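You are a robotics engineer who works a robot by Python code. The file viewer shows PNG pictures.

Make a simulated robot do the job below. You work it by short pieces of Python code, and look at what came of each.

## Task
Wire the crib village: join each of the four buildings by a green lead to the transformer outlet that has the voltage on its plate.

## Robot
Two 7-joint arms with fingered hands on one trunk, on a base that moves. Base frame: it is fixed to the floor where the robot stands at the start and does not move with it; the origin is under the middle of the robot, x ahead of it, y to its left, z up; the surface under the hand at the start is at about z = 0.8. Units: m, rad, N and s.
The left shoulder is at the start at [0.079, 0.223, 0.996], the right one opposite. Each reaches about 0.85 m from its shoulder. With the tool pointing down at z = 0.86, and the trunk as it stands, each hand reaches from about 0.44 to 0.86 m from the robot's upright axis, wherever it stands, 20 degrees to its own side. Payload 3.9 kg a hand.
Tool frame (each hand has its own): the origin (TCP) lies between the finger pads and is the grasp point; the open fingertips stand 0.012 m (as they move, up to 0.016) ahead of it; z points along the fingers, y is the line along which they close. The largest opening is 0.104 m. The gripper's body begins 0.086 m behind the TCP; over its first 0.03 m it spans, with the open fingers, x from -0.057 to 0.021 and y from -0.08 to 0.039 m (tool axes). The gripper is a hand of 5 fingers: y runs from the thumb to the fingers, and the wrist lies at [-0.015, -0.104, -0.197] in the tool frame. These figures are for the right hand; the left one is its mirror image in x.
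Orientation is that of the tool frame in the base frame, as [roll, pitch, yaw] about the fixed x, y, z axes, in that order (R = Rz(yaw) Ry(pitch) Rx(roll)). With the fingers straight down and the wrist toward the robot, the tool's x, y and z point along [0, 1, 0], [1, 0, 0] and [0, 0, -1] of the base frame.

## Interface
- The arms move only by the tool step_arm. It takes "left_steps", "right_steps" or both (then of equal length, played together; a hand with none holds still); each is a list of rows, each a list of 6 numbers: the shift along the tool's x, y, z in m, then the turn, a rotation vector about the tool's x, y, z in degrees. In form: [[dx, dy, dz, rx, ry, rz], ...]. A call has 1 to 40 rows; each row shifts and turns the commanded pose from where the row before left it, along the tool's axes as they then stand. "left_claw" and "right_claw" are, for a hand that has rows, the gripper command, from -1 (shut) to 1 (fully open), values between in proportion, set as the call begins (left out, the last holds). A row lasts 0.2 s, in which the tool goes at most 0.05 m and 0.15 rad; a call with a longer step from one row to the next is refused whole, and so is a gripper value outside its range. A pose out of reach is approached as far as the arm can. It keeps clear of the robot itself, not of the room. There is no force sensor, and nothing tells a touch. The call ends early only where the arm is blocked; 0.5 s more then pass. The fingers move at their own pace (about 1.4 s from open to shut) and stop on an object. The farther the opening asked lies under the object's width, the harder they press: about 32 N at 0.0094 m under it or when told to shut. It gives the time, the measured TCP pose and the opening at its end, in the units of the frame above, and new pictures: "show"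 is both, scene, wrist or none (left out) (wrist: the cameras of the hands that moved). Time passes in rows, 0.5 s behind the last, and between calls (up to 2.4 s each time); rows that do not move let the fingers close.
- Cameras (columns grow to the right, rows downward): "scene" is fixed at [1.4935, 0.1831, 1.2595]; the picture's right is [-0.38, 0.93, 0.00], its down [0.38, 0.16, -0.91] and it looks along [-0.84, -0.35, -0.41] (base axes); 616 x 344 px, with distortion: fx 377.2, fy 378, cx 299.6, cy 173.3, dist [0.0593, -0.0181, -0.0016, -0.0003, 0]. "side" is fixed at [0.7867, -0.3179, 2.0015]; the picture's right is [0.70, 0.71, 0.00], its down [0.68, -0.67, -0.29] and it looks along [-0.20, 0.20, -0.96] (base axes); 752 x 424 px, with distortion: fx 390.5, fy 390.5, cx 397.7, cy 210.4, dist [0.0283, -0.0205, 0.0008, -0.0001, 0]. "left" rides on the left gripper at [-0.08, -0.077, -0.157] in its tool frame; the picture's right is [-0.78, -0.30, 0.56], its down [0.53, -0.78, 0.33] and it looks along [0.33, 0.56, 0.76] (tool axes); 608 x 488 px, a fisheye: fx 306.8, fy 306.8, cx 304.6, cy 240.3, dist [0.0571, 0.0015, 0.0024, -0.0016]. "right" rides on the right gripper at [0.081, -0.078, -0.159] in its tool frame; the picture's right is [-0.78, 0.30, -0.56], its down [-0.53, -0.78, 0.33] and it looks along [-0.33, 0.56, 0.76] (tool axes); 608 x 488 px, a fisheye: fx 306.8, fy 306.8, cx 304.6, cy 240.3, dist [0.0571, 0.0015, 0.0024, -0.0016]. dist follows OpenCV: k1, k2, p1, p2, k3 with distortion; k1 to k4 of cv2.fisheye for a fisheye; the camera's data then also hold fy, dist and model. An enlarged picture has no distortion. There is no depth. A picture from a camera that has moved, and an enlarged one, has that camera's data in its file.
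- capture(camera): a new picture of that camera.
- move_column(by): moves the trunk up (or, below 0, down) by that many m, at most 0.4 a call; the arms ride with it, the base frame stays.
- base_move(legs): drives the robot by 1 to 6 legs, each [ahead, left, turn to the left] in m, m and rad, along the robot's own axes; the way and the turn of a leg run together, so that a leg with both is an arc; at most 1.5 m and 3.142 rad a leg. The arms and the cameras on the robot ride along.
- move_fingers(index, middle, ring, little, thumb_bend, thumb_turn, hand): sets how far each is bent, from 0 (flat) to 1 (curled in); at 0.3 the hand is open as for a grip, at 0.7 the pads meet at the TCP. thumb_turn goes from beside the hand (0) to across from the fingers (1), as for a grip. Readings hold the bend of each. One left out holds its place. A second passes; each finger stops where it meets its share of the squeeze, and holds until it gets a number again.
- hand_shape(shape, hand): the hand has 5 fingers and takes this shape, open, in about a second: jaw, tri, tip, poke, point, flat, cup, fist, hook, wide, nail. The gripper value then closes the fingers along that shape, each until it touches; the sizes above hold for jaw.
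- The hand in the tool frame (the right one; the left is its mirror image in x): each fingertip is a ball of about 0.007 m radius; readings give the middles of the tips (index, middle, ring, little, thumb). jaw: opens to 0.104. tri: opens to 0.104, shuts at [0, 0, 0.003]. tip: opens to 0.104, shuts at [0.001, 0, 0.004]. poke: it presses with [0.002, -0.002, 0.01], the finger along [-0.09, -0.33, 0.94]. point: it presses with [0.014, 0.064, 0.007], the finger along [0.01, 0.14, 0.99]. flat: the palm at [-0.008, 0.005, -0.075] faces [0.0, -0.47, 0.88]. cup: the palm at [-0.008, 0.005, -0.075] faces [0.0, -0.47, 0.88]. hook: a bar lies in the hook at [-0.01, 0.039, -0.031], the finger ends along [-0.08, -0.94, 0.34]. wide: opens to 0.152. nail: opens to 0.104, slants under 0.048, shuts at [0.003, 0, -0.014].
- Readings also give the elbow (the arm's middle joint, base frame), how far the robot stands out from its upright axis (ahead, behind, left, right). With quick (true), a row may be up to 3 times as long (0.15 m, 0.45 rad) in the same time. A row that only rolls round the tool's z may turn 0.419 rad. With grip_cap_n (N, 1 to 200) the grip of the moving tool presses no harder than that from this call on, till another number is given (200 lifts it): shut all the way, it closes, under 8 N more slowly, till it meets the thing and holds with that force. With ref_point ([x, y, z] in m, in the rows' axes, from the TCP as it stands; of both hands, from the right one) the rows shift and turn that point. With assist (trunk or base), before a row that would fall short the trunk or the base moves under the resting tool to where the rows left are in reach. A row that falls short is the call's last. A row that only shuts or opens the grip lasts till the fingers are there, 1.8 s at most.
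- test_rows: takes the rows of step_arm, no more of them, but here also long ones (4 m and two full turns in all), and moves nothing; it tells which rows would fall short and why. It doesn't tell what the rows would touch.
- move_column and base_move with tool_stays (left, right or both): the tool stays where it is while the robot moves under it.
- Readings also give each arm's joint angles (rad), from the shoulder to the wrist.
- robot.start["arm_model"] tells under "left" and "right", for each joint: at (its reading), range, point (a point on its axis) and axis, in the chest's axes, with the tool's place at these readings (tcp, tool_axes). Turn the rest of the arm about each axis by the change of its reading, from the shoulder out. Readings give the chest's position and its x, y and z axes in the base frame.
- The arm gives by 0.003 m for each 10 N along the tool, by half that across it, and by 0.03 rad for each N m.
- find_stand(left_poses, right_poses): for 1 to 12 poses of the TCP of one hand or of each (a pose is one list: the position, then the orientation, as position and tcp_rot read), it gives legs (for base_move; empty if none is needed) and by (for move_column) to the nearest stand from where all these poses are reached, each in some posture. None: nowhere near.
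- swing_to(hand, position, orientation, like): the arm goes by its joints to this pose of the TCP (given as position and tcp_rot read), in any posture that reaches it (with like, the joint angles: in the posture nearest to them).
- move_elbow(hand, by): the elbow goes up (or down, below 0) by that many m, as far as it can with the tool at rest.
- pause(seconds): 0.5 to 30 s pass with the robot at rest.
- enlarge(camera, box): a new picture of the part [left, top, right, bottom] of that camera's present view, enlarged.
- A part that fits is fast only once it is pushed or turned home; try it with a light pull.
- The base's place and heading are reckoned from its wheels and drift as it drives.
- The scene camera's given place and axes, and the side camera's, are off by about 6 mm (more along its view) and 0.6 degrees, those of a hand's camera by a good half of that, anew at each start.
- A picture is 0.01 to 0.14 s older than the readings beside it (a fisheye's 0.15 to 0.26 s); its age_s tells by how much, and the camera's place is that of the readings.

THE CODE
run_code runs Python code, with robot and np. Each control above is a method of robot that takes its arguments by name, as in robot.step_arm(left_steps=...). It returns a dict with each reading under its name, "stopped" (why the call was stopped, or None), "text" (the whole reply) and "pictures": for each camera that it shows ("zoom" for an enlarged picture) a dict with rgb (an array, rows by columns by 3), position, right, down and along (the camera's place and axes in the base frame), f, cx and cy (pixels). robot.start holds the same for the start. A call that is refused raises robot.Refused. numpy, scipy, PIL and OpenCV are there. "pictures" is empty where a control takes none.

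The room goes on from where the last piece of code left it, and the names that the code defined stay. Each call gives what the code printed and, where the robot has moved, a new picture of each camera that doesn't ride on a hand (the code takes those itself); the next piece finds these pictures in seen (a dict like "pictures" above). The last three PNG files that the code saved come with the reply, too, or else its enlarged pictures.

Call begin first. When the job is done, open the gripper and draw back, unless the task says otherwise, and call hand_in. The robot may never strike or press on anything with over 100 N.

Request:
begin()

```text
The code runs in /workdir/runs/start0.
t: 0.0
left_position: [0.5021, -0.0469, 1.0746]
left_tcp_rot: [-3.139, -0.003, 1.569]
left_grip_width: 0.1038
left_shape: jaw
left_bend: [0.3, 0.3, 0.3, 0.3, 0.3, 0.97]
left_fingertips: [[-0.0057, 0.0581, 0.0028], [0.0117, 0.0591, 0.0044], [0.0273, 0.0594, 0.0], [0.0422, 0.0574, -0.0197], [-0.0002, -0.0589, 0.0022]]
left_joint angles: [2.149, 0.068, -1.052, 1.496, 1.182, -2.012, 1.257]
left_elbow: [0.3841, 0.2301, 1.1081]
right_position: [0.4099, -0.4224, 1.1186]
right_tcp_rot: [-3.139, 0.0, 1.57]
right_grip_width: 0.1035
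right_shape: jaw
right_bend: [0.3, 0.3, 0.3, 0.3, 0.3, 0.97]
right_fingertips: [[0.0061, 0.0578, 0.0024], [-0.0109, 0.0584, 0.0037], [-0.0277, 0.0596, 0.0003], [-0.0434, 0.0576, -0.0188], [0.0005, -0.059, 0.0019]]
right_joint angles: [2.295, 1.262, -0.97, 1.698, 1.574, -2.014, 0.421]
right_elbow: [0.1769, -0.5304, 1.0592]
trunk travel left (down, up): [-0.128, 0.263]
robot x, y, heading: [-0.0011, -0.0004, -0.004]
stands out: [0.578, 0.438, 0.295, 0.601]
chest position: [0.0437, -0.0018, 1.0052]
chest axes: [[0.9694, 0.0005, -0.2455], [0.0, 1.0, 0.0022], [0.2455, -0.0021, 0.9694]]
at 0 s; pictures: scene, side
```

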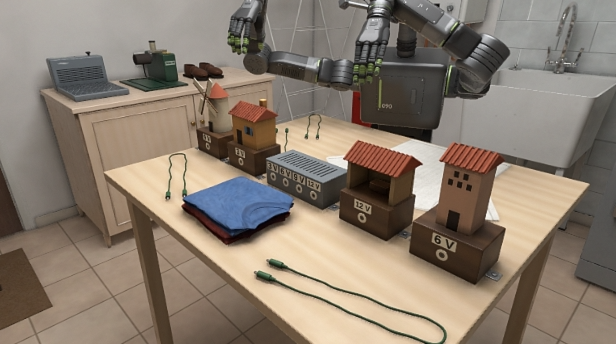

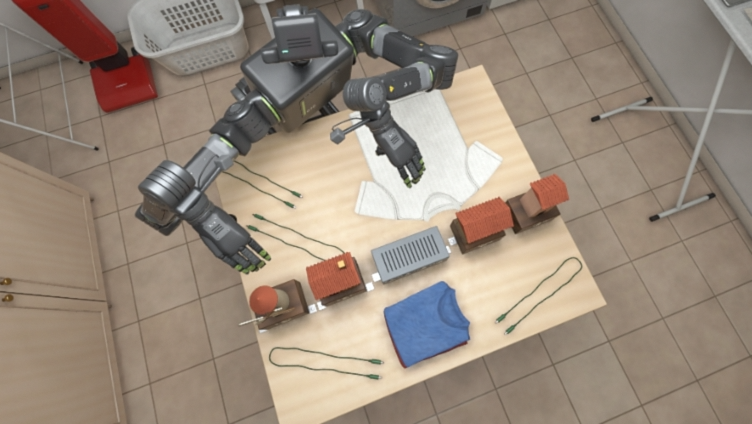

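```python
import numpy as np, cv2
from PIL import Image
print(robot.start.keys())
print(robot.start.get('arm_model'))
def save(p,name):
    Image.fromarray(p['rgb']).save(name)
for i,b in enumerate([[180,70,300,190],[250,130,370,220],[330,130,520,290]]):
    r=robot.enlarge(camera='scene',box=b)
    p=r['pictures']['zoom']; print({k:v for k,v in p.items() if k!='rgb'},p['rgb'].shape)
    save(p,f'z{i}.png')
```

```text
dict_keys(['stopped', 'text', 't', 'left_position', 'left_tcp_rot', 'left_grip_width', 'left_shape', 'left_bend', 'left_fingertips', 'left_joint angles', 'left_elbow', 'right_position', 'right_tcp_rot', 'right_grip_width', 'right_shape', 'right_bend', 'right_fingertips', 'right_joint angles', 'right_elbow', 'trunk travel left (down, up)', 'robot x, y, heading', 'stands out', 'chest position', 'chest axes', 'pictures', 'arm_model'])
{'left': {'at': [2.14798, 0.06737, -1.05243, 1.49505, 1.18176, -2.01254, 1.25594], 'range': [[-1.15192, 2.96706], [-0.40143, 2.56563], [-2.56563, 2.56563], [0.03491, 2.51327], [-2.86234, 2.86234], [-2.00713, 2.00713], [-3.00197, 3.00197]], 'point': [[0.0379, 0.1557, -0.0001], [0.038, 0.2252, -0.0002], [0.12, 0.2319, 0.0534], [0.3071, 0.2302, 0.1876], [0.3087, 0.1499, 0.2451], [0.276, -0.0265, 0.3455], [0.3189, -0.0267, 0.3111]], 'axis': [[-0.0005, -1.0, 0.0021], [-0.5473, 0.0021, 0.8369], [-0.8351, -0.0681, -0.5459], [0.5031, -0.4961, -0.7077], [0.1589, 0.858, -0.4885], [-0.5952, -0.3115, -0.7407], [-0.78, 0.0025, 0.6257]], 'slides': [False, False, False, False, False, False, False], 'tcp': [0.4258, -0.0422, 0.1802], 'tool_axes': [[0.0008, 1.0, -0.0031], [0.9692, 0.0, 0.2464], [0.2464, -0.0032, -0.9692]]}, 'right': {'at': [2.29511, 1.26135, -0.97093, 1.69803, 1.57376, -2.01359, 0.42062], 'range': [[-1.15192, 2.96706], [-0.40143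, 2.56563], [-2.56563, 2.56563], [0.03491, 2.51327], [-2.86234, 2.86234], [-2.00713, 2.00713], [-3.00197, 3.00197]], 'point': [[0.0378, -0.1514, 0.0006], [0.0377, -0.2209, 0.0007], [0.06, -0.3144, 0.0208], [0.1164, -0.5277, 0.0865], [0.1391, -0.51, 0.181], [0.1767, -0.4334, 0.3682], [0.2195, -0.4336, 0.3337]], 'axis': [[-0.0005, -1.0, 0.0021], [0.6641, -0.0019, -0.7476], [0.2272, -0.9522, 0.2043], [-0.9502, -0.1709, 0.2605], [0.1825, 0.3721, 0.9101], [0.2553, -0.9118, 0.3216], [0.7797, -0.0025, -0.6262]], 'slides': [False, False, False, False, False, False, False], 'tcp': [0.3264, -0.4191, 0.2026], 'tool_axes': [[0.0004, 1.0, -0.0035], [0.9693, 0.0005, 0.2459], [0.2459, -0.0035, -0.9693]]}}
{'position': array([1.4935, 0.1831, 1.2595]), 'right': array([-0.3788,  0.9255,  0.    ]), 'down': array([ 0.3803,  0.1557, -0.9116]), 'along': array([-0.8437, -0.3454, -0.411 ]), 'f': 1097.2, 'cx': 480.2, 'cy': 298.0, 'age_s': 0.048} (346, 616, 3)
{'position': array([1.4935, 0.1831, 1.2595]), 'right': array([-0.3788,  0.9255,  0.    ]), 'down': array([ 0.3803,  0.1557, -0.9116]), 'along': array([-0.8437, -0.3454, -0.411 ]), 'f': 1456.7, 'cx': 267.9, 'cy': 166.5, 'age_s': 0.048} (346, 616, 3)
{'position': array([1.4935, 0.1831, 1.2595]), 'right': array([-0.3788,  0.9255,  0.    ]), 'down': array([ 0.3803,  0.1557, -0.9116]), 'along': array([-0.8437, -0.3454, -0.411 ]), 'f': 821.3, 'cx': 39.0, 'cy': 93.8, 'age_s': 0.048} (346, 616, 3)
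at 0 s; pictures: z0.png, z1.png, z2.png
```

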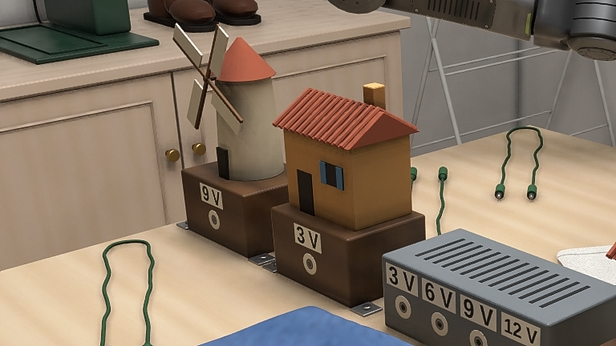

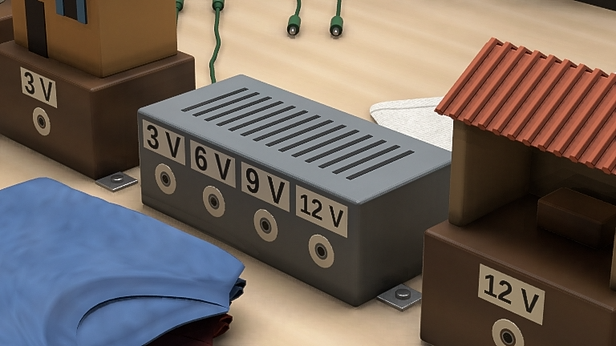

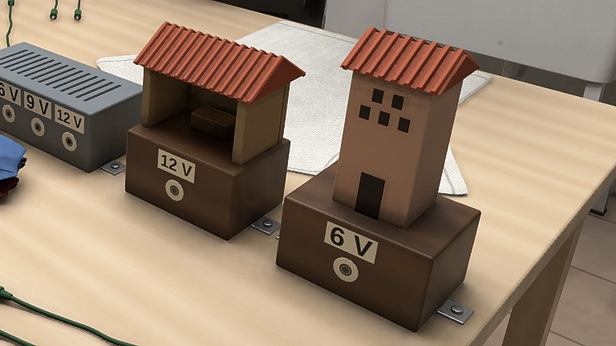

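```python
for i,b in enumerate([[210,140,400,290],[230,270,430,410],[440,160,630,350]]):
    r=robot.enlarge(camera='side',box=b)
    p=r['pictures']['zoom']; print({k:v for k,v in p.items() if k!='rgb'},p['rgb'].shape)
    save(p,f'z{i}.png')
print({k:{kk:vv for kk,vv in v.items() if kk!='rgb'} for k,v in robot.start['pictures'].items()})
```

```text
{'position': array([ 0.7867, -0.3179,  2.0015]), 'right': array([0.7028, 0.7114, 0.    ]), 'down': array([ 0.6818, -0.6735, -0.2856]), 'along': array([-0.2032,  0.2007, -0.9583]), 'f': 1096.5, 'cx': 634.7, 'cy': 197.5, 'age_s': 0.066} (421, 752, 3)
{'position': array([ 0.7867, -0.3179,  2.0015]), 'right': array([0.7028, 0.7114, 0.    ]), 'down': array([ 0.6818, -0.6735, -0.2856]), 'along': array([-0.2032,  0.2007, -0.9583]), 'f': 1181.9, 'cx': 579.5, 'cy': -179.3, 'age_s': 0.066} (421, 752, 3)
{'position': array([ 0.7867, -0.3179,  2.0015]), 'right': array([0.7028, 0.7114, 0.    ]), 'down': array([ 0.6818, -0.6735, -0.2856]), 'along': array([-0.2032,  0.2007, -0.9583]), 'f': 867.4, 'cx': 72.9, 'cy': 111.8, 'age_s': 0.066} (421, 752, 3)
{'scene': {'position': array([1.4935, 0.1831, 1.2595]), 'right': array([-0.3788,  0.9255,  0.    ]), 'down': array([ 0.3803,  0.1557, -0.9116]), 'along': array([-0.8437, -0.3454, -0.411 ]), 'f': 377.2, 'cx': 299.6, 'cy': 173.3, 'fy': 378.0, 'dist': array([ 0.0593, -0.0181, -0.0016, -0.0003,  0.    ]), 'model': 'radial', 'age_s': 0.048}, 'right': {'position': array([ 0.3333, -0.3426,  1.2773]), 'right': array([ 0.2973, -0.7764,  0.5557]), 'down': array([-0.7769, -0.5351, -0.3318]), 'along': array([ 0.5549, -0.3331, -0.7623]), 'f': 306.8, 'cx': 304.6, 'cy': 240.3, 'fy': 306.8, 'dist': array([ 0.0571,  0.0015,  0.0024, -0.0016]), 'model': 'fisheye', 'age_s': 0.196}, 'left': {'position': array([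 0.4257, -0.1276,  1.2289]), 'right': array([-0.2953, -0.7759, -0.5574]), 'down': array([-0.7769,  0.5347, -0.3325]), 'along': array([ 0.5561,  0.3348, -0.7607]), 'f': 306.8, 'cx': 304.6, 'cy': 240.3, 'fy': 306.8, 'dist': array([ 0.0571,  0.0015,  0.0024, -0.0016]), 'model': 'fisheye', 'age_s': 0.181}, 'side': {'position': array([ 0.7867, -0.3179,  2.0015]), 'right': array([0.7028, 0.7114, 0.    ]), 'down': array([ 0.6818, -0.6735, -0.2856]), 'along': array([-0.2032,  0.2007, -0.9583]), 'f': 390.5, 'cx': 397.7, 'cy': 210.4, 'fy': 390.5, 'dist': array([ 0.0283, -0.0205,  0.0008, -0.0001,  0.    ]), 'model': 'radial', 'age_s': 0.066}}
at 0 s; pictures: z0.png, z1.png, z2.png
```

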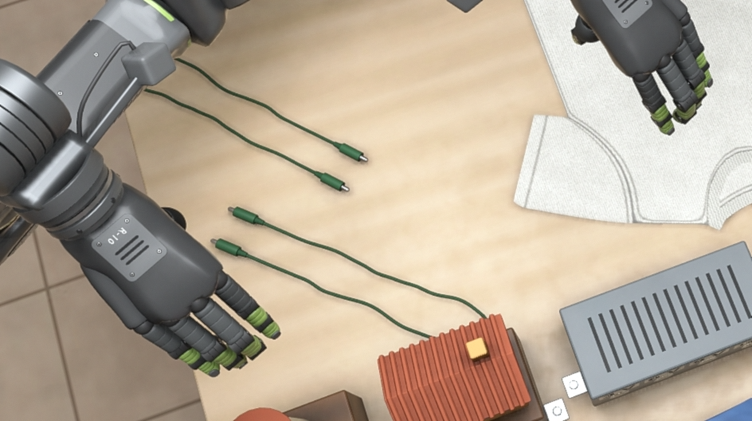

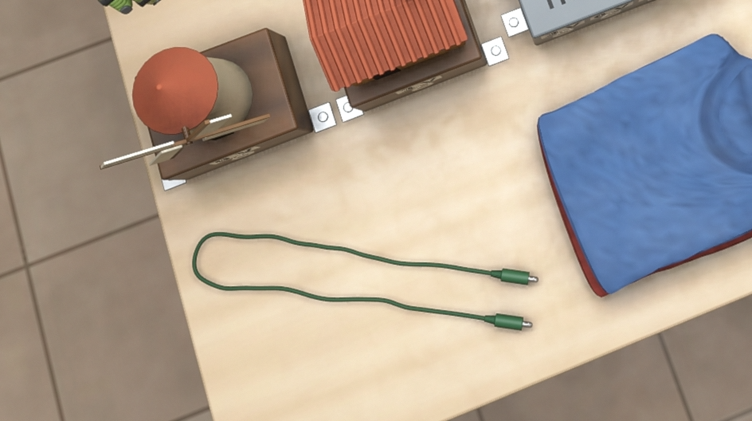

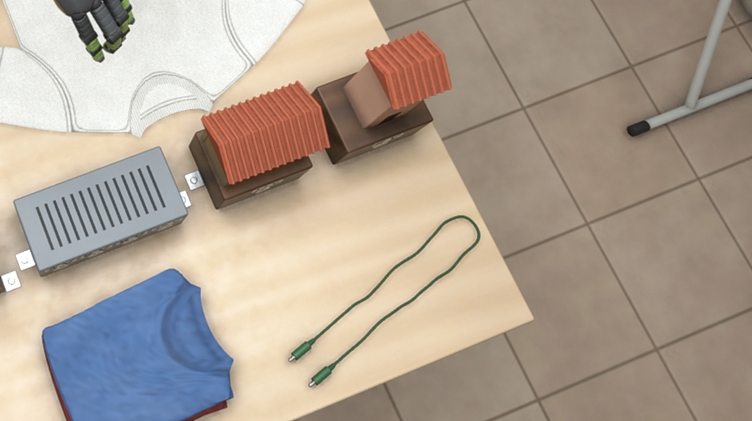

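```python
src = r'''
import numpy as np, cv2
from PIL import Image, ImageDraw
from scipy.spatial.transform import Rotation as Rot
np.set_printoptions(precision=4, suppress=True, linewidth=160)
def save(p,name):
    Image.fromarray(p['rgb'] if isinstance(p,dict) else p).save(name)
def camR(p):
    return np.array([p['right'],p['down'],p['along']],float).T
def Kof(p):
    return np.array([[p['f'],0,p['cx']],[0,p.get('fy',p['f']),p['cy']],[0,0,1.]])
def ray(p,uv):
    uv=np.array(uv,float).reshape(-1,1,2)
    m=p.get('model')
    if m=='fisheye':
        n=cv2.fisheye.undistortPoints(uv,Kof(p),np.array(p['dist'],float)).reshape(-1,2)
    elif m=='radial':
        n=cv2.undistortPoints(uv,Kof(p),np.array(p['dist'],float)).reshape(-1,2)
    else:
        n=(uv.reshape(-1,2)-[p['cx'],p['cy']])/p['f']
    d=np.c_[n,np.ones(len(n))]@camR(p).T
    d/=np.linalg.norm(d,axis=1,keepdims=True)
    return d[0] if len(d)==1 else d
def proj(p,X):
    X=np.array(X,float).reshape(-1,3)
    c=(X-np.array(p['position']))@camR(p)
    m=p.get('model')
    if m=='fisheye':
        r=np.hypot(c[:,0],c[:,1]); th=np.arctan2(r,c[:,2]); k=p['dist']
        td=th*(1+k[0]*th**2+k[1]*th**4+k[2]*th**6+k[3]*th**8)
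        s=td/np.maximum(r,1e-12)
        uv=np.c_[p['f']*c[:,0]*s+p['cx'],p['fy']*c[:,1]*s+p['cy']]
    elif m=='radial':
        uv=cv2.projectPoints(c,np.zeros(3),np.zeros(3),Kof(p),np.array(p['dist'],float))[0].reshape(-1,2)
    else:
        uv=c[:,:2]/c[:,2:]*p['f']+[p['cx'],p['cy']]
    return uv[0] if len(uv)==1 else uv
def onz(p,uv,z):
    d=ray(p,uv); o=np.array(p['position'])
    t=(z-o[2])/d[...,2]
    return o+d*np.asarray(t)[...,None]
def onplane(p,uv,P,n):
    d=ray(p,uv); o=np.array(p['position'])
    t=np.dot(np.array(P)-o,n)/(d@np.array(n))
    return o+d*np.asarray(t)[...,None]
def tri(obs):
    A=np.zeros((3,3)); b=np.zeros(3); L=[]
    for p,uv in obs:
        d=ray(p,uv); o=np.array(p['position']); M=np.eye(3)-np.outer(d,d); A+=M; b+=M@o; L.append((M,o))
    X=np.linalg.solve(A,b)
    return X,np.array([np.linalg.norm(M@(X-o)) for M,o in L])
def zoom(cam,box,name=None):
    p=robot.enlarge(camera=cam,box=[int(b) for b in box])['pictures']['zoom']
    if name: save(p,name)
    return p
def cap(cam,name=None):
    p=robot.capture(camera=cam)['pictures'][cam]
    if name: save(p,name)
    return p
'''
open('util.py','w').write(src); exec(src)
S0=robot.start['pictures']['scene']; T0=robot.start['pictures']['side']
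for nm,a,b in [('corner far L',(589,183),(483,66)),('corner near',(104,172),(290,440))]:
    print(nm,tri([(S0,a),(T0,b)]))
for uv in [(483,66),(606,304),(217,180),(279,423),(430,368)]:
    print(uv,onz(T0,uv,0.8))
for uv in [(589,183),(104,172),(452,343),(315,115)]:
    print(uv,onz(S0,uv,0.8))
save(robot.start['pictures']['left'],'l.png');save(robot.start['pictures']['right'],'r.png')
```

```text
corner far L (array([0.3667, 0.53  , 0.8168]), array([0.0077, 0.0077]))
corner near (array([ 0.7836, -0.7204,  0.813 ]), array([0.007, 0.007]))
(483, 66) [0.362  0.5324 0.8   ]
(606, 304) [1.1742 0.1707 0.8   ]
(217, 180) [ 0.0427 -0.4135  0.8   ]
(279, 423) [ 0.7357 -0.725   0.8   ]
(430, 368) [ 0.9305 -0.3304  0.8   ]
(589, 183) [0.3125 0.5534 0.8   ]
(104, 172) [ 0.7606 -0.7384  0.8   ]
(452, 343) [1.0271 0.2346 0.8   ]
(315, 115) [-0.0641 -0.3798  0.8   ]
at 0 s; pictures: l.png, r.png
```

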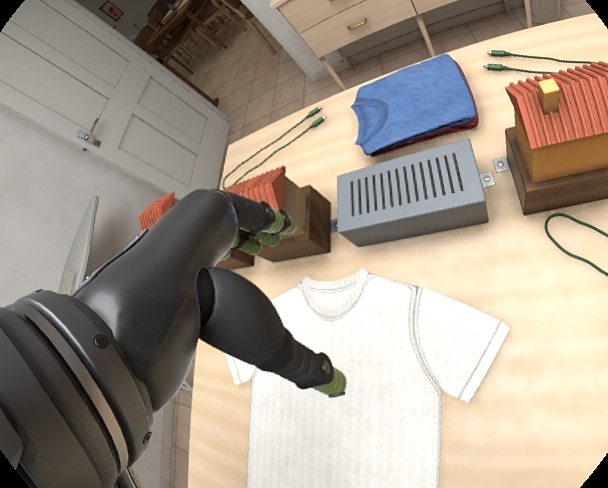

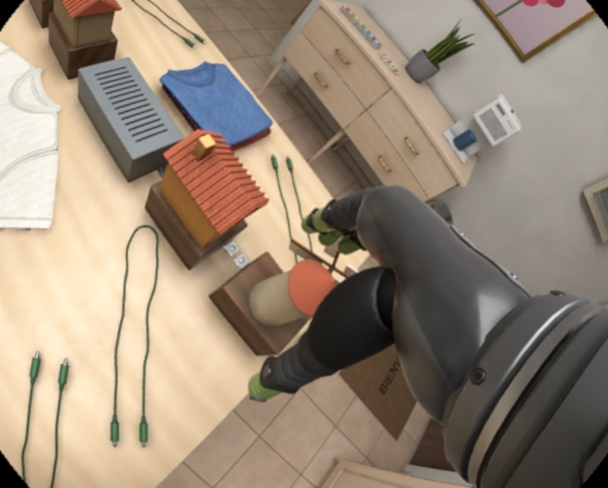

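```python
src2=r'''
def rect(p,z,xr,yr,res,grid=0.1,R=np.eye(2),o=np.zeros(2)):
    # picture: up = +x, left = +y
    xs=np.arange(xr[1],xr[0],-res); ys=np.arange(yr[1],yr[0],-res)
    X,Y=np.meshgrid(xs,ys,indexing='ij')
    XY=np.c_[X.ravel(),Y.ravel()]@R.T+o
    uv=proj(p,np.c_[XY,np.full(X.size,z)]).reshape(X.shape+(2,)).astype(np.float32)
    im=cv2.remap(p['rgb'],uv[...,0],uv[...,1],cv2.INTER_CUBIC)
    if grid:
        ov=im.copy()
        for x in np.arange(np.ceil(xr[0]/grid)*grid,xr[1],grid):
            r=int(round((xr[1]-x)/res)); cv2.line(ov,(0,r),(im.shape[1],r),(0,0,255),1); cv2.putText(im,'%.2f'%x,(0,r-2),0,0.4,(0,0,255),1); cv2.putText(ov,'%.2f'%x,(0,r-2),0,0.4,(0,0,255),1)
        for y in np.arange(np.ceil(yr[0]/grid)*grid,yr[1],grid):
            c=int(round((yr[1]-y)/res)); cv2.line(ov,(c,0),(c,im.shape[0]),(0,0,255),1); cv2.putText(im,'%.2f'%y,(c+2,12),0,0.4,(0,0,255),1); cv2.putText(ov,'%.2f'%y,(c+2,12),0,0.4,(0,0,255),1)
        im=cv2.addWeighted(im,0.7,ov,0.3,0)
    return im
'''
open('util.py','a').write(src2); exec(src2)
save(rect(T0,0.8,(-0.2,1.4),(-0.9,0.8),0.0018),'a.png')
save(rect(T0,0.0,(-1.5,2.2),(-2,2.2),0.0045,grid=0.5),'b.png')
save(rect(S0,0.0,(-2.0,1.5),(-2.5,1.5),0.0045,grid=0.5),'c.png')
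```

```text
at 0 s; pictures: a.png, b.png, c.png
```

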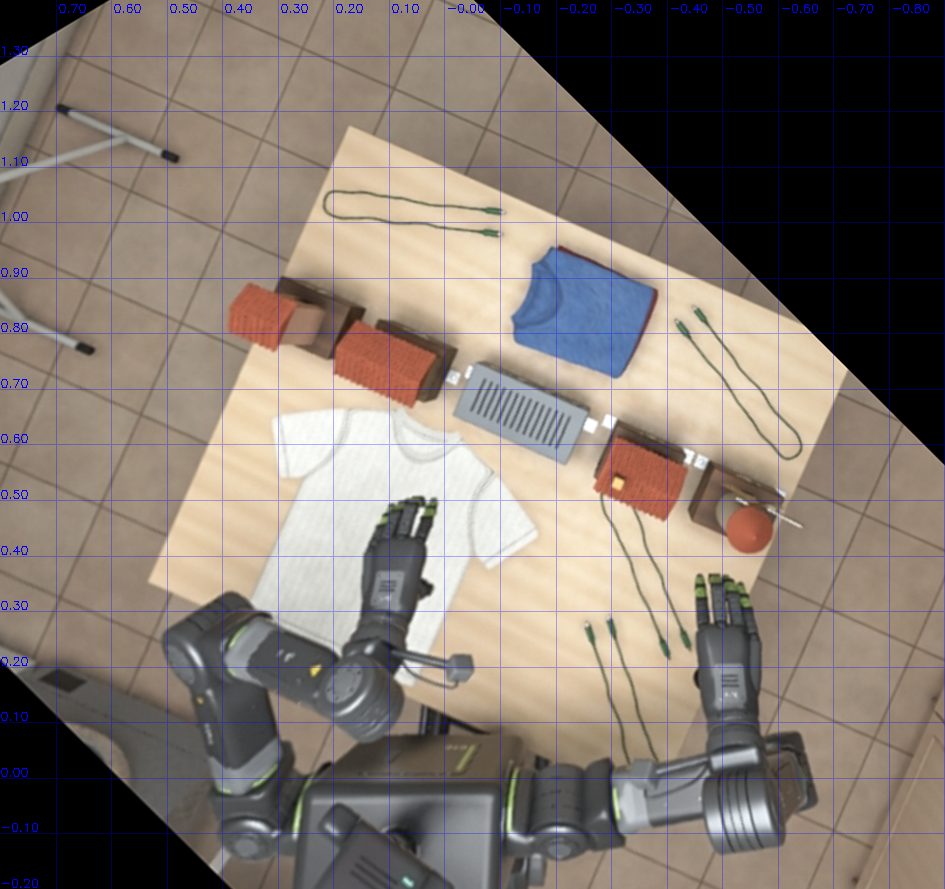

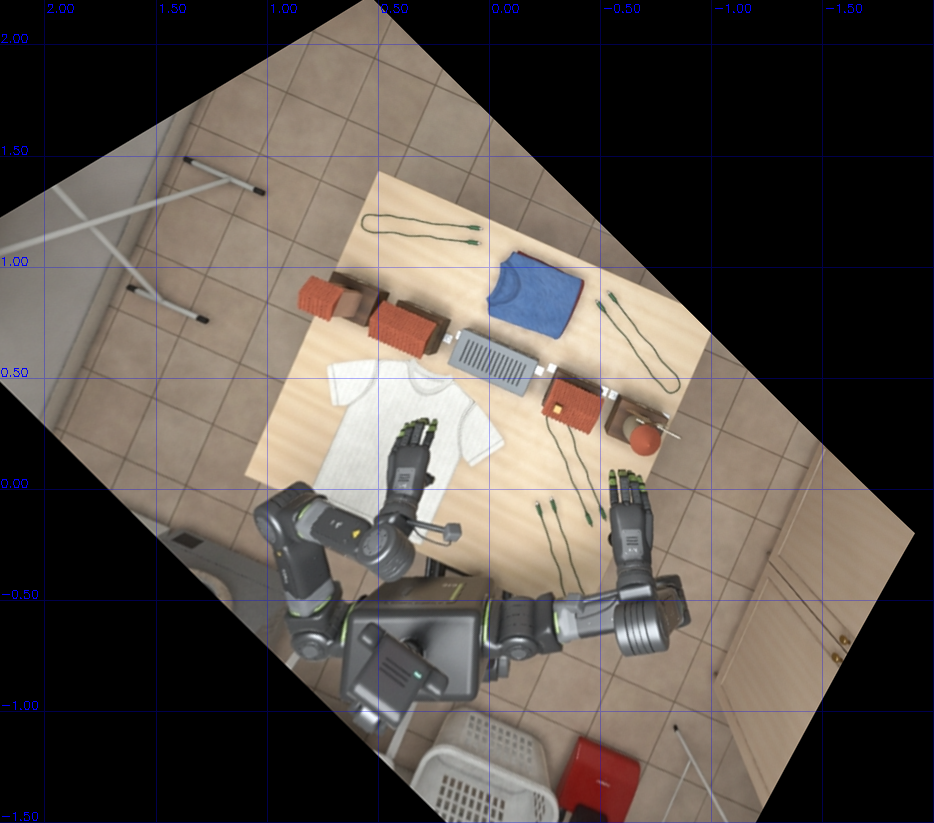

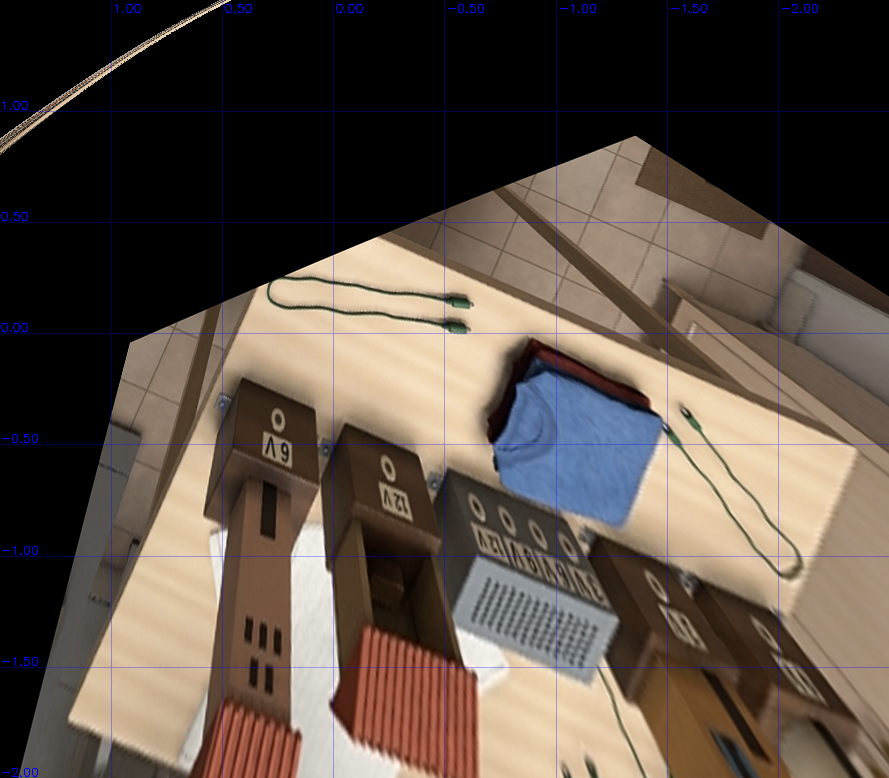

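```python
import time
t0=time.time()
Z={}
Z['s1']=zoom('scene',[240,140,343,198],'z0.png')
Z['s2']=zoom('scene',[230,245,333,303],'z1.png')
Z['s3']=zoom('side',[340,340,465,410],'z2.png')
print(time.time()-t0)
for k in Z: print(Z[k]['f'],Z[k]['cx'],Z[k]['cy'])
import os; print(os.cpu_count())
```

```text
5.6101601123809814
2258.0 356.3 198.7
2263.3 415.9 -427.2
2357.4 347.0 -777.4
2
at 0 s; pictures: z0.png, z1.png, z2.png
```

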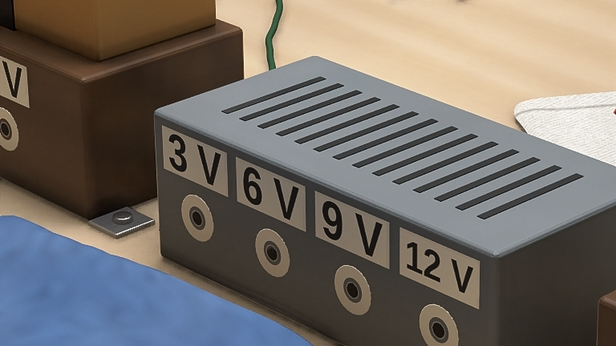

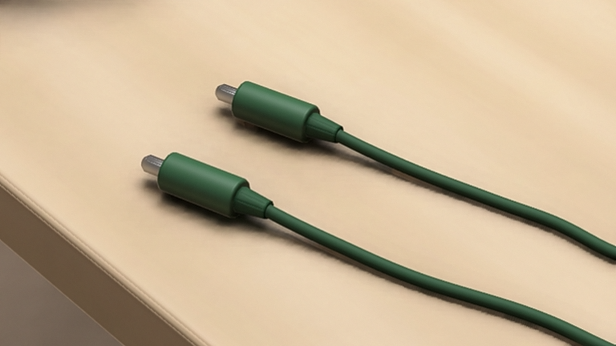

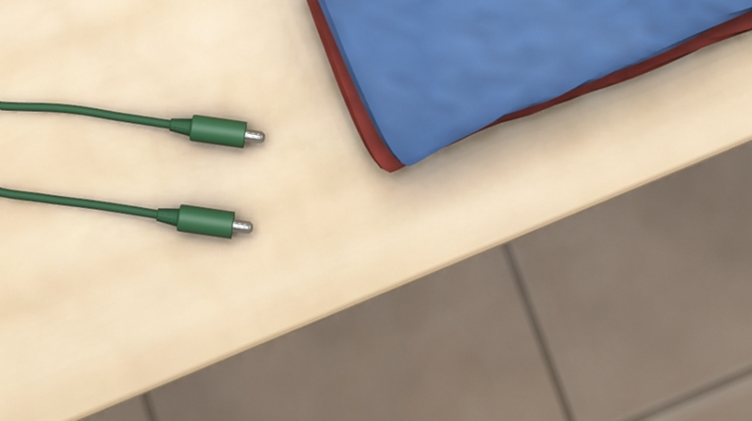

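```python
Z['tA']=zoom('side',[340,205,490,300],'z0.png')
Z['lA']=zoom('left',[320,50,530,260],'z1.png')
Z['sA']=zoom('scene',[230,135,380,220],'z2.png')
for k in ['tA','lA','sA']: print({kk:vv for kk,vv in Z[k].items() if kk!='rgb'},Z[k]['rgb'].shape)
```

```text
{'position': array([ 0.7867, -0.3179,  2.0015]), 'right': array([0.7028, 0.7114, 0.    ]), 'down': array([ 0.6818, -0.6735, -0.2856]), 'along': array([-0.2032,  0.2007, -0.9583]), 'f': 1731.8, 'cx': 299.5, 'cy': 24.0, 'age_s': 0.066} (421, 752, 3)
{'position': array([ 0.4257, -0.1276,  1.2289]), 'right': array([-0.2953, -0.7759, -0.5574]), 'down': array([-0.7769,  0.5347, -0.3325]), 'along': array([ 0.5561,  0.3348, -0.7607]), 'f': 643.5, 'cx': -32.7, 'cy': 549.7, 'age_s': 0.181} (608, 608, 3)
{'position': array([1.4935, 0.1831, 1.2595]), 'right': array([-0.3788,  0.9255,  0.    ]), 'down': array([ 0.3803,  0.1557, -0.9116]), 'along': array([-0.8437, -0.3454, -0.411 ]), 'f': 1542.2, 'cx': 285.9, 'cy': 155.9, 'age_s': 0.048} (346, 616, 3)
at 0 s; pictures: z0.png, z1.png, z2.png
```

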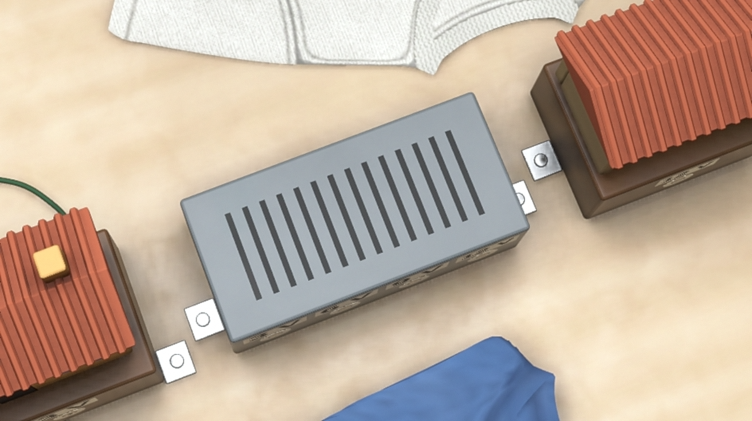

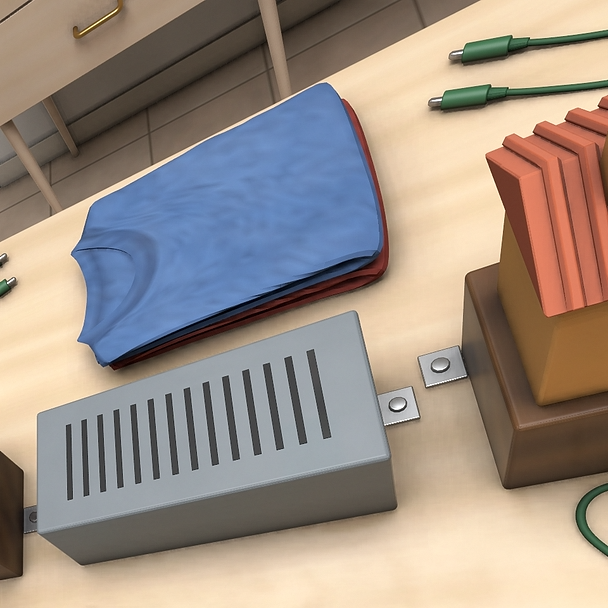

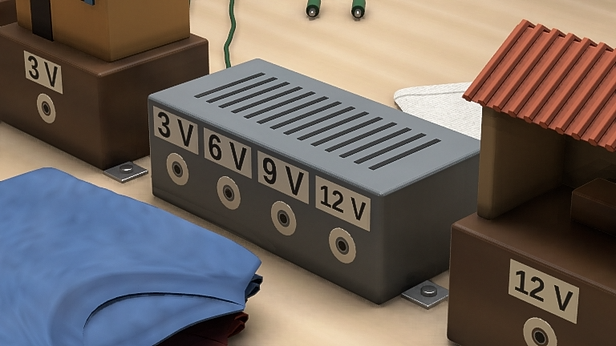

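```python
tA,lA,sA=Z['tA'],Z['lA'],Z['sA']
P={}
P['top front R']=tri([(tA,(231,343)),(lA,(356,311)),(sA,(149,96))])
P['top front L']=tri([(tA,(529,228)),(lA,(38,413)),(sA,(382,196))])
P['top back R']=tri([(tA,(182,200)),(lA,(391,458)),(sA,(259,58))])
P['top back L']=tri([(tA,(473,93)),(lA,(37,534))])
P['screw house']=tri([(tA,(176.5,361)),(lA,(440,365)),(sA,(126,168))])
P['screw tr R']=tri([(tA,(203,319.5)),(lA,(397,404))])
P['screw tr L']=tri([(tA,(519,199)),(sA,(428,290))])
P['slot1 f']=tri([(tA,(259,299)),(lA,(310,349.5)),(sA,(199,97))])
P['slotN f']=tri([(tA,(482,213)),(lA,(69,424)),(sA,(372,168))])
P['slot1 b']=tri([(tA,(228,213.5)),(lA,(327,437.5)),(sA,(259,73))])
P['slotN b']=tri([(tA,(448,130.5)),(lA,(70,499.5)),(sA,(436,139))])
for k,v in P.items(): print(k,v)
d=P['top front L'][0]-P['top front R'][0]; print(np.degrees(np.arctan2(d[1],d[0]))-90,np.linalg.norm(d))
d=P['slotN f'][0]-P['slot1 f'][0]; print(np.degrees(np.arctan2(d[1],d[0]))-90,np.linalg.norm(d))
```

```text
top front R (array([ 0.6669, -0.2549,  0.8787]), array([0.0095, 0.0074, 0.0046]))
top front L (array([ 0.7492, -0.0671,  0.8786]), array([0.0075, 0.0036, 0.0046]))
top back R (array([ 0.5784, -0.2147,  0.8811]), array([0.0082, 0.0057, 0.0038]))
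top back L (array([ 0.6634, -0.0279,  0.8723]), array([0.0044, 0.0044]))
screw house (array([ 0.6439, -0.2864,  0.8124]), array([0.0092, 0.0078, 0.0038]))
screw tr R (array([ 0.6395, -0.257 ,  0.8001]), array([0.0067, 0.0067]))
screw tr L (array([ 0.7302, -0.0449,  0.8145]), array([0.0054, 0.0054]))
slot1 f (array([ 0.6599, -0.223 ,  0.8813]), array([0.0092, 0.006 , 0.0045]))
slotN f (array([ 0.721 , -0.0828,  0.8814]), array([0.0072, 0.0035, 0.0043]))
slot1 b (array([ 0.6067, -0.2003,  0.8823]), array([0.0073, 0.0069, 0.0027]))
slotN b (array([ 0.6674, -0.0595,  0.8823]), array([0.0065, 0.0037, 0.0034]))
-23.664276003552587 0.20496953605429308
-23.55710880436274 0.15296126602151092
at 0 s; pictures: none, as the robot has not moved
```

```python
Z6=[[0,0,0,0,0,0]]
def show(r,h):
    print(h,r[h+'_shape'],'w',r[h+'_grip_width'],'bend',r[h+'_bend']); print(np.array(r[h+'_fingertips']))
ims=[]
for sh in ['tip','nail','tri']:
    r=robot.hand_shape(shape=sh,hand='left'); show(r,'left')
    r=robot.step_arm(left_steps=Z6,left_claw=-0.73); show(r,'left')
    a=cap('left')['rgb']; b=zoom('scene',[310,0,450,110])['rgb']
    im=np.zeros((488+346,616,3),np.uint8); im[:488,:608]=a; im[488:]=b
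    save(im,f'{sh}.png')
print(r['text'])
```

```text
left tip w 0.1032 bend [0.31, 0.9, 0.93, 0.92, 0.3, 0.97]
[[-0.0007  0.0589  0.0026]
 [ 0.0086 -0.0037 -0.0424]
 [ 0.0253 -0.0063 -0.0523]
 [ 0.0368 -0.009  -0.0558]
 [-0.0002 -0.0589  0.0022]]
left tip w 0.0114 bend [0.63, 0.93, 0.95, 0.96, 0.65, 1.0]
[[ 0.0001  0.014   0.0046]
 [ 0.0091 -0.0036 -0.0467]
 [ 0.0252 -0.0075 -0.0557]
 [ 0.0355 -0.0079 -0.0623]
 [-0.0006 -0.0159  0.0031]]
left nail w 0.0963 bend [0.31, 0.93, 0.95, 0.96, 0.34, 0.98]
[[-0.0003  0.0561  0.0032]
 [ 0.0091 -0.0036 -0.0467]
 [ 0.0252 -0.0075 -0.0557]
 [ 0.0355 -0.0079 -0.0623]
 [-0.0003 -0.0584  0.0016]]
left nail w 0.0146 bend [0.73, 0.93, 0.95, 0.96, 0.5, 1.0]
[[-0.0036  0.0142 -0.0133]
 [ 0.0091 -0.0036 -0.0467]
 [ 0.0252 -0.0075 -0.0557]
 [ 0.0355 -0.0079 -0.0623]
 [-0.0038 -0.0151 -0.0148]]
left tri w 0.0961 bend [0.3, 0.34, 0.95, 0.96, 0.34, 0.98]
[[-0.0078  0.0579  0.003 ]
 [ 0.0094  0.0528  0.0053]
 [ 0.0252 -0.0075 -0.0557]
 [ 0.0367 -0.0082 -0.0605]
 [-0.0017 -0.0567  0.0019]]
left tri w 0.0132 bend [0.64, 0.65, 0.95, 0.96, 0.65, 1.0]
[[-0.0087  0.0141  0.004 ]
 [ 0.009   0.0139  0.0049]
 [ 0.0252 -0.0075 -0.0557]
 [ 0.036  -0.0081 -0.0618]
 [ 0.0004 -0.015   0.0031]]
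t: 10.4
left_position: [0.5007, -0.0458, 1.0757]
left_tcp_rot: [-3.139, -0.003, 1.569]
left_grip_width: 0.0132
left_shape: tri
left_bend: [0.64, 0.65, 0.95, 0.96, 0.65, 1.0]
left_fingertips: [[-0.0087, 0.0141, 0.004], [0.009, 0.0139, 0.0049], [0.0252, -0.0075, -0.0557], [0.036, -0.0081, -0.0618], [0.0004, -0.015, 0.0031]]
left_joint angles: [2.15, 0.068, -1.049, 1.496, 1.185, -2.018, 1.257]
left_elbow: [0.3866, 0.2316, 1.1151]
right_position: [0.4101, -0.4225, 1.1187]
right_tcp_rot: [-3.137, -0.002, 1.57]
right_grip_width: 0.1035
right_shape: jaw
right_bend: [0.3, 0.3, 0.3, 0.3, 0.3, 0.97]
right_fingertips: [[0.0061, 0.0578, 0.0024], [-0.0109, 0.0584, 0.0037], [-0.0277, 0.0596, 0.0003], [-0.0434, 0.0576, -0.0188], [0.0005, -0.059, 0.0019]]
right_joint angles: [2.295, 1.26, -0.97, 1.696, 1.574, -2.014, 0.421]
right_elbow: [0.1769, -0.5304, 1.0592]
left joints allow a turn about the tool's z of: [2.269, -1.222]
trunk travel left (down, up): [-0.128, 0.263]
robot x, y, heading: [-0.0011, -0.0004, -0.004]
stands out: [0.554, 0.438, 0.295, 0.601]
chest position: [0.0436, -0.0018, 1.0052]
chest axes: [[0.9694, 0.0005, -0.2454], [0.0, 1.0, 0.0022], [0.2454, -0.0021, 0.9694]]
at 10 s; pictures: scene, side, tip.png, nail.png, tri.png
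```

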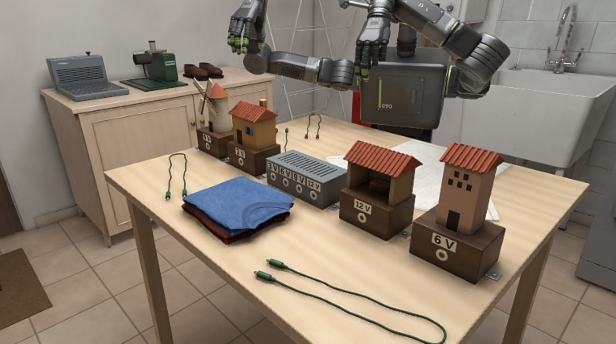

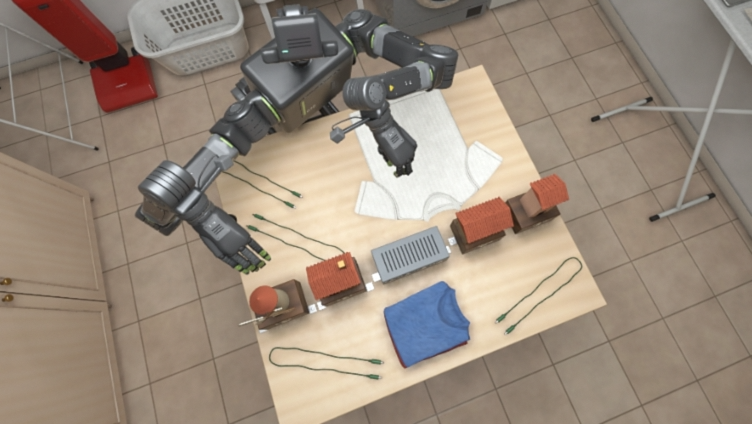

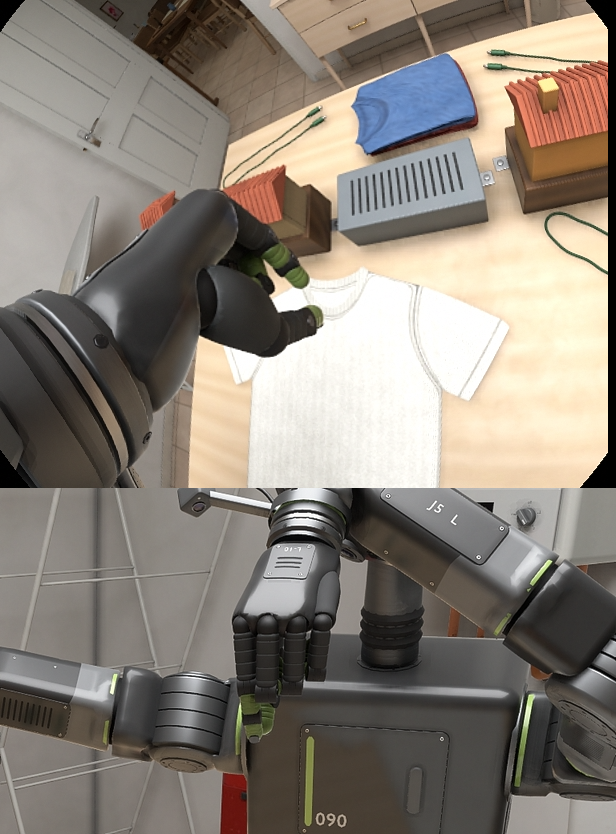

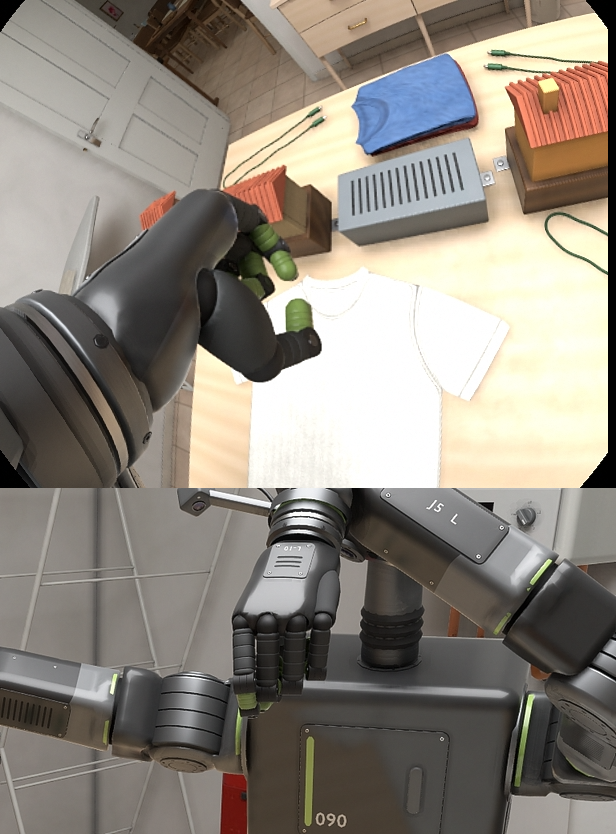

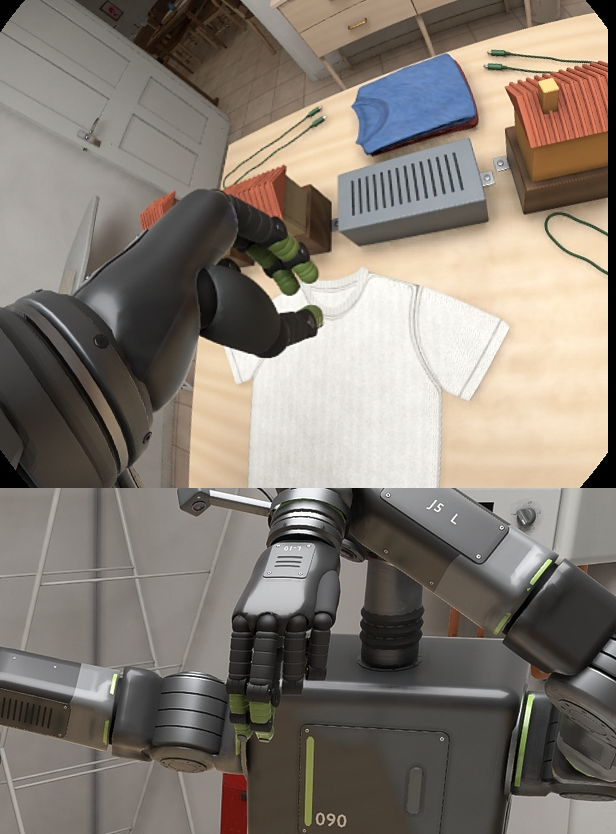

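```python
src3=r'''
from scipy.optimize import least_squares
AM=robot.start['arm_model']
def fk(h,q,full=False):
    m=AM[h]; R=np.eye(3); t=np.zeros(3); pts=[]; axs=[]
    for i in range(7):
        a=np.array(m['axis'][i]); a=a/np.linalg.norm(a); p=np.array(m['point'][i])
        pts.append(R@p+t); axs.append(R@a)
        Ri=Rot.from_rotvec(a*(q[i]-m['at'][i])).as_matrix()
        t=R@(p-Ri@p)+t; R=R@Ri
    P=R@np.array(m['tcp'])+t; A=R@Rot.from_matrix(np.array(m['tool_axes']).T).as_matrix()
    return (P,A,np.array(pts),np.array(axs)) if full else (P,A)
def chest(r):
    return np.array(r['chest position']),Rot.from_matrix(np.array(r['chest axes']).T).as_matrix()
def pose(r,h):
    return np.array(r[h+'_position']),Rot.from_euler('xyz',r[h+'_tcp_rot']).as_matrix()
def eul(R): return list(map(float,Rot.from_matrix(R).as_euler('xyz')))
def ik(h,P,A,q0,C,iters=80,reg=0.0):
    cp,cR=C; Pc=cR.T@(P-cp); Ac=cR.T@A; q=np.array(q0,float); rg=np.array(AM[h]['range'])
    for k in range(iters):
        p,a,pts,axs=fk(h,q,True)
        e=np.r_[Pc-p,0.3*Rot.from_matrix(Ac@a.T).as_rotvec()]
        if np.linalg.norm(e)<1e-4: break
        J=np.r_[np.cross(axs,p-pts).T,0.3*axs.T]
        free=np.ones(7,bool)
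        for _ in range(3):
            Jf=J*free; dq=Jf.T@np.linalg.solve(Jf@Jf.T+1e-4*np.eye(6),e)
            bad=((q+dq<rg[:,0])&(q<=rg[:,0]+1e-6))|((q+dq>rg[:,1])&(q>=rg[:,1]-1e-6))
            if not (bad&free).any(): break
            free&=~bad
        s=min(1,0.3/max(1e-9,abs(dq).max())); q=np.clip(q+s*dq,rg[:,0],rg[:,1])
    return q,np.linalg.norm(e)
def margin(h,q):
    rg=np.array(AM[h]['range']); return np.minimum(q-rg[:,0],rg[:,1]-q)
ST={'r':None}
def upd(r):
    ST['r']=r
    if r.get('stopped'): print('STOPPED:',r['stopped'])
    return r
def cur(h): return pose(ST['r'],h)
def rows_to(P0,R0,P1,R1,step=0.03,ang=0.1,n=None):
    rv=Rot.from_matrix(R0.T@R1).as_rotvec()
    if n is None: n=int(max(1,np.ceil(np.linalg.norm(P1-P0)/step),np.ceil(np.linalg.norm(rv)/ang)))
    rows=[]
    for i in range(n):
        Ri=R0@Rot.from_rotvec(rv*i/n).as_matrix()
        rows.append(list(map(float,np.r_[Ri.T@(P1-P0)/n,np.degrees(rv/n)])))
    return rows
def go(h,P=None,R=None,step=0.03,ang=0.1,claw=None,quiet=False,**kw):
    P0,R0=cur(h)
    P=P0 if P is None else np.array(P,float); R=R0 if R is None else R
    rows=rows_to(P0,R0,P,R,step,ang)
    while rows:
        a={h+'_steps':rows[:40]}; rows=rows[40:]
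        if claw is not None: a[h+'_claw']=claw
        r=upd(robot.step_arm(**a,**kw))
        if r.get('stopped'): break
    P1,R1=cur(h)
    if not quiet: print(h,'at',P1,'err',(P1-P)*1000,'ang',np.degrees(Rot.from_matrix(R1@R.T).as_rotvec()).round(2),'w',r[h+'_grip_width'],'q',r[h+'_joint angles'])
    return r
def test(h,P,R):
    P0,R0=cur(h)
    rows=rows_to(P0,R0,np.array(P,float),R,0.05,0.15)
    return robot.test_rows(**{h+'_steps':rows[:40]})['text']
ez=np.array([0,0,1.])
'''
open('util.py','a').write(src3); exec(src3)
upd(r)
for h in ['left','right']:
    p,a=fk(h,r[h+'_joint angles']); cp,cR=chest(r); print(cp+cR@p,eul(cR@a),r[h+'_position'],r[h+'_tcp_rot'])
th=np.radians(-23.6); U=np.array([np.cos(th),np.sin(th),0]); V=np.array([-np.sin(th),np.cos(th),0]); RT=np.c_[U,V,ez]
save(rect(T0,0.805,(0.0,1.1),(-0.45,0.7),0.0012,R=RT[:2,:2]),'a.png')
r0=robot.start['pictures']['right']
save(rect(r0,0.805,(0.0,1.1),(-0.45,0.7),0.0012,R=RT[:2,:2]),'b.png')
save(rect(S0,0.805,(0.0,1.1),(-0.45,0.7),0.0012,R=RT[:2,:2]),'c.png')
```

```text
[ 0.4992 -0.0432  1.0766] [-3.140860849041583, 0.0005396491228411016, 1.5717958115296815] [0.5007, -0.0458, 1.0757] [-3.139, -0.003, 1.569]
[ 0.4099 -0.421   1.121 ] [3.1411195033985964, -0.00024545310441248525, 1.571407003269521] [0.4101, -0.4225, 1.1187] [-3.137, -0.002, 1.57]
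at 10 s; pictures: a.png, b.png, c.png
```

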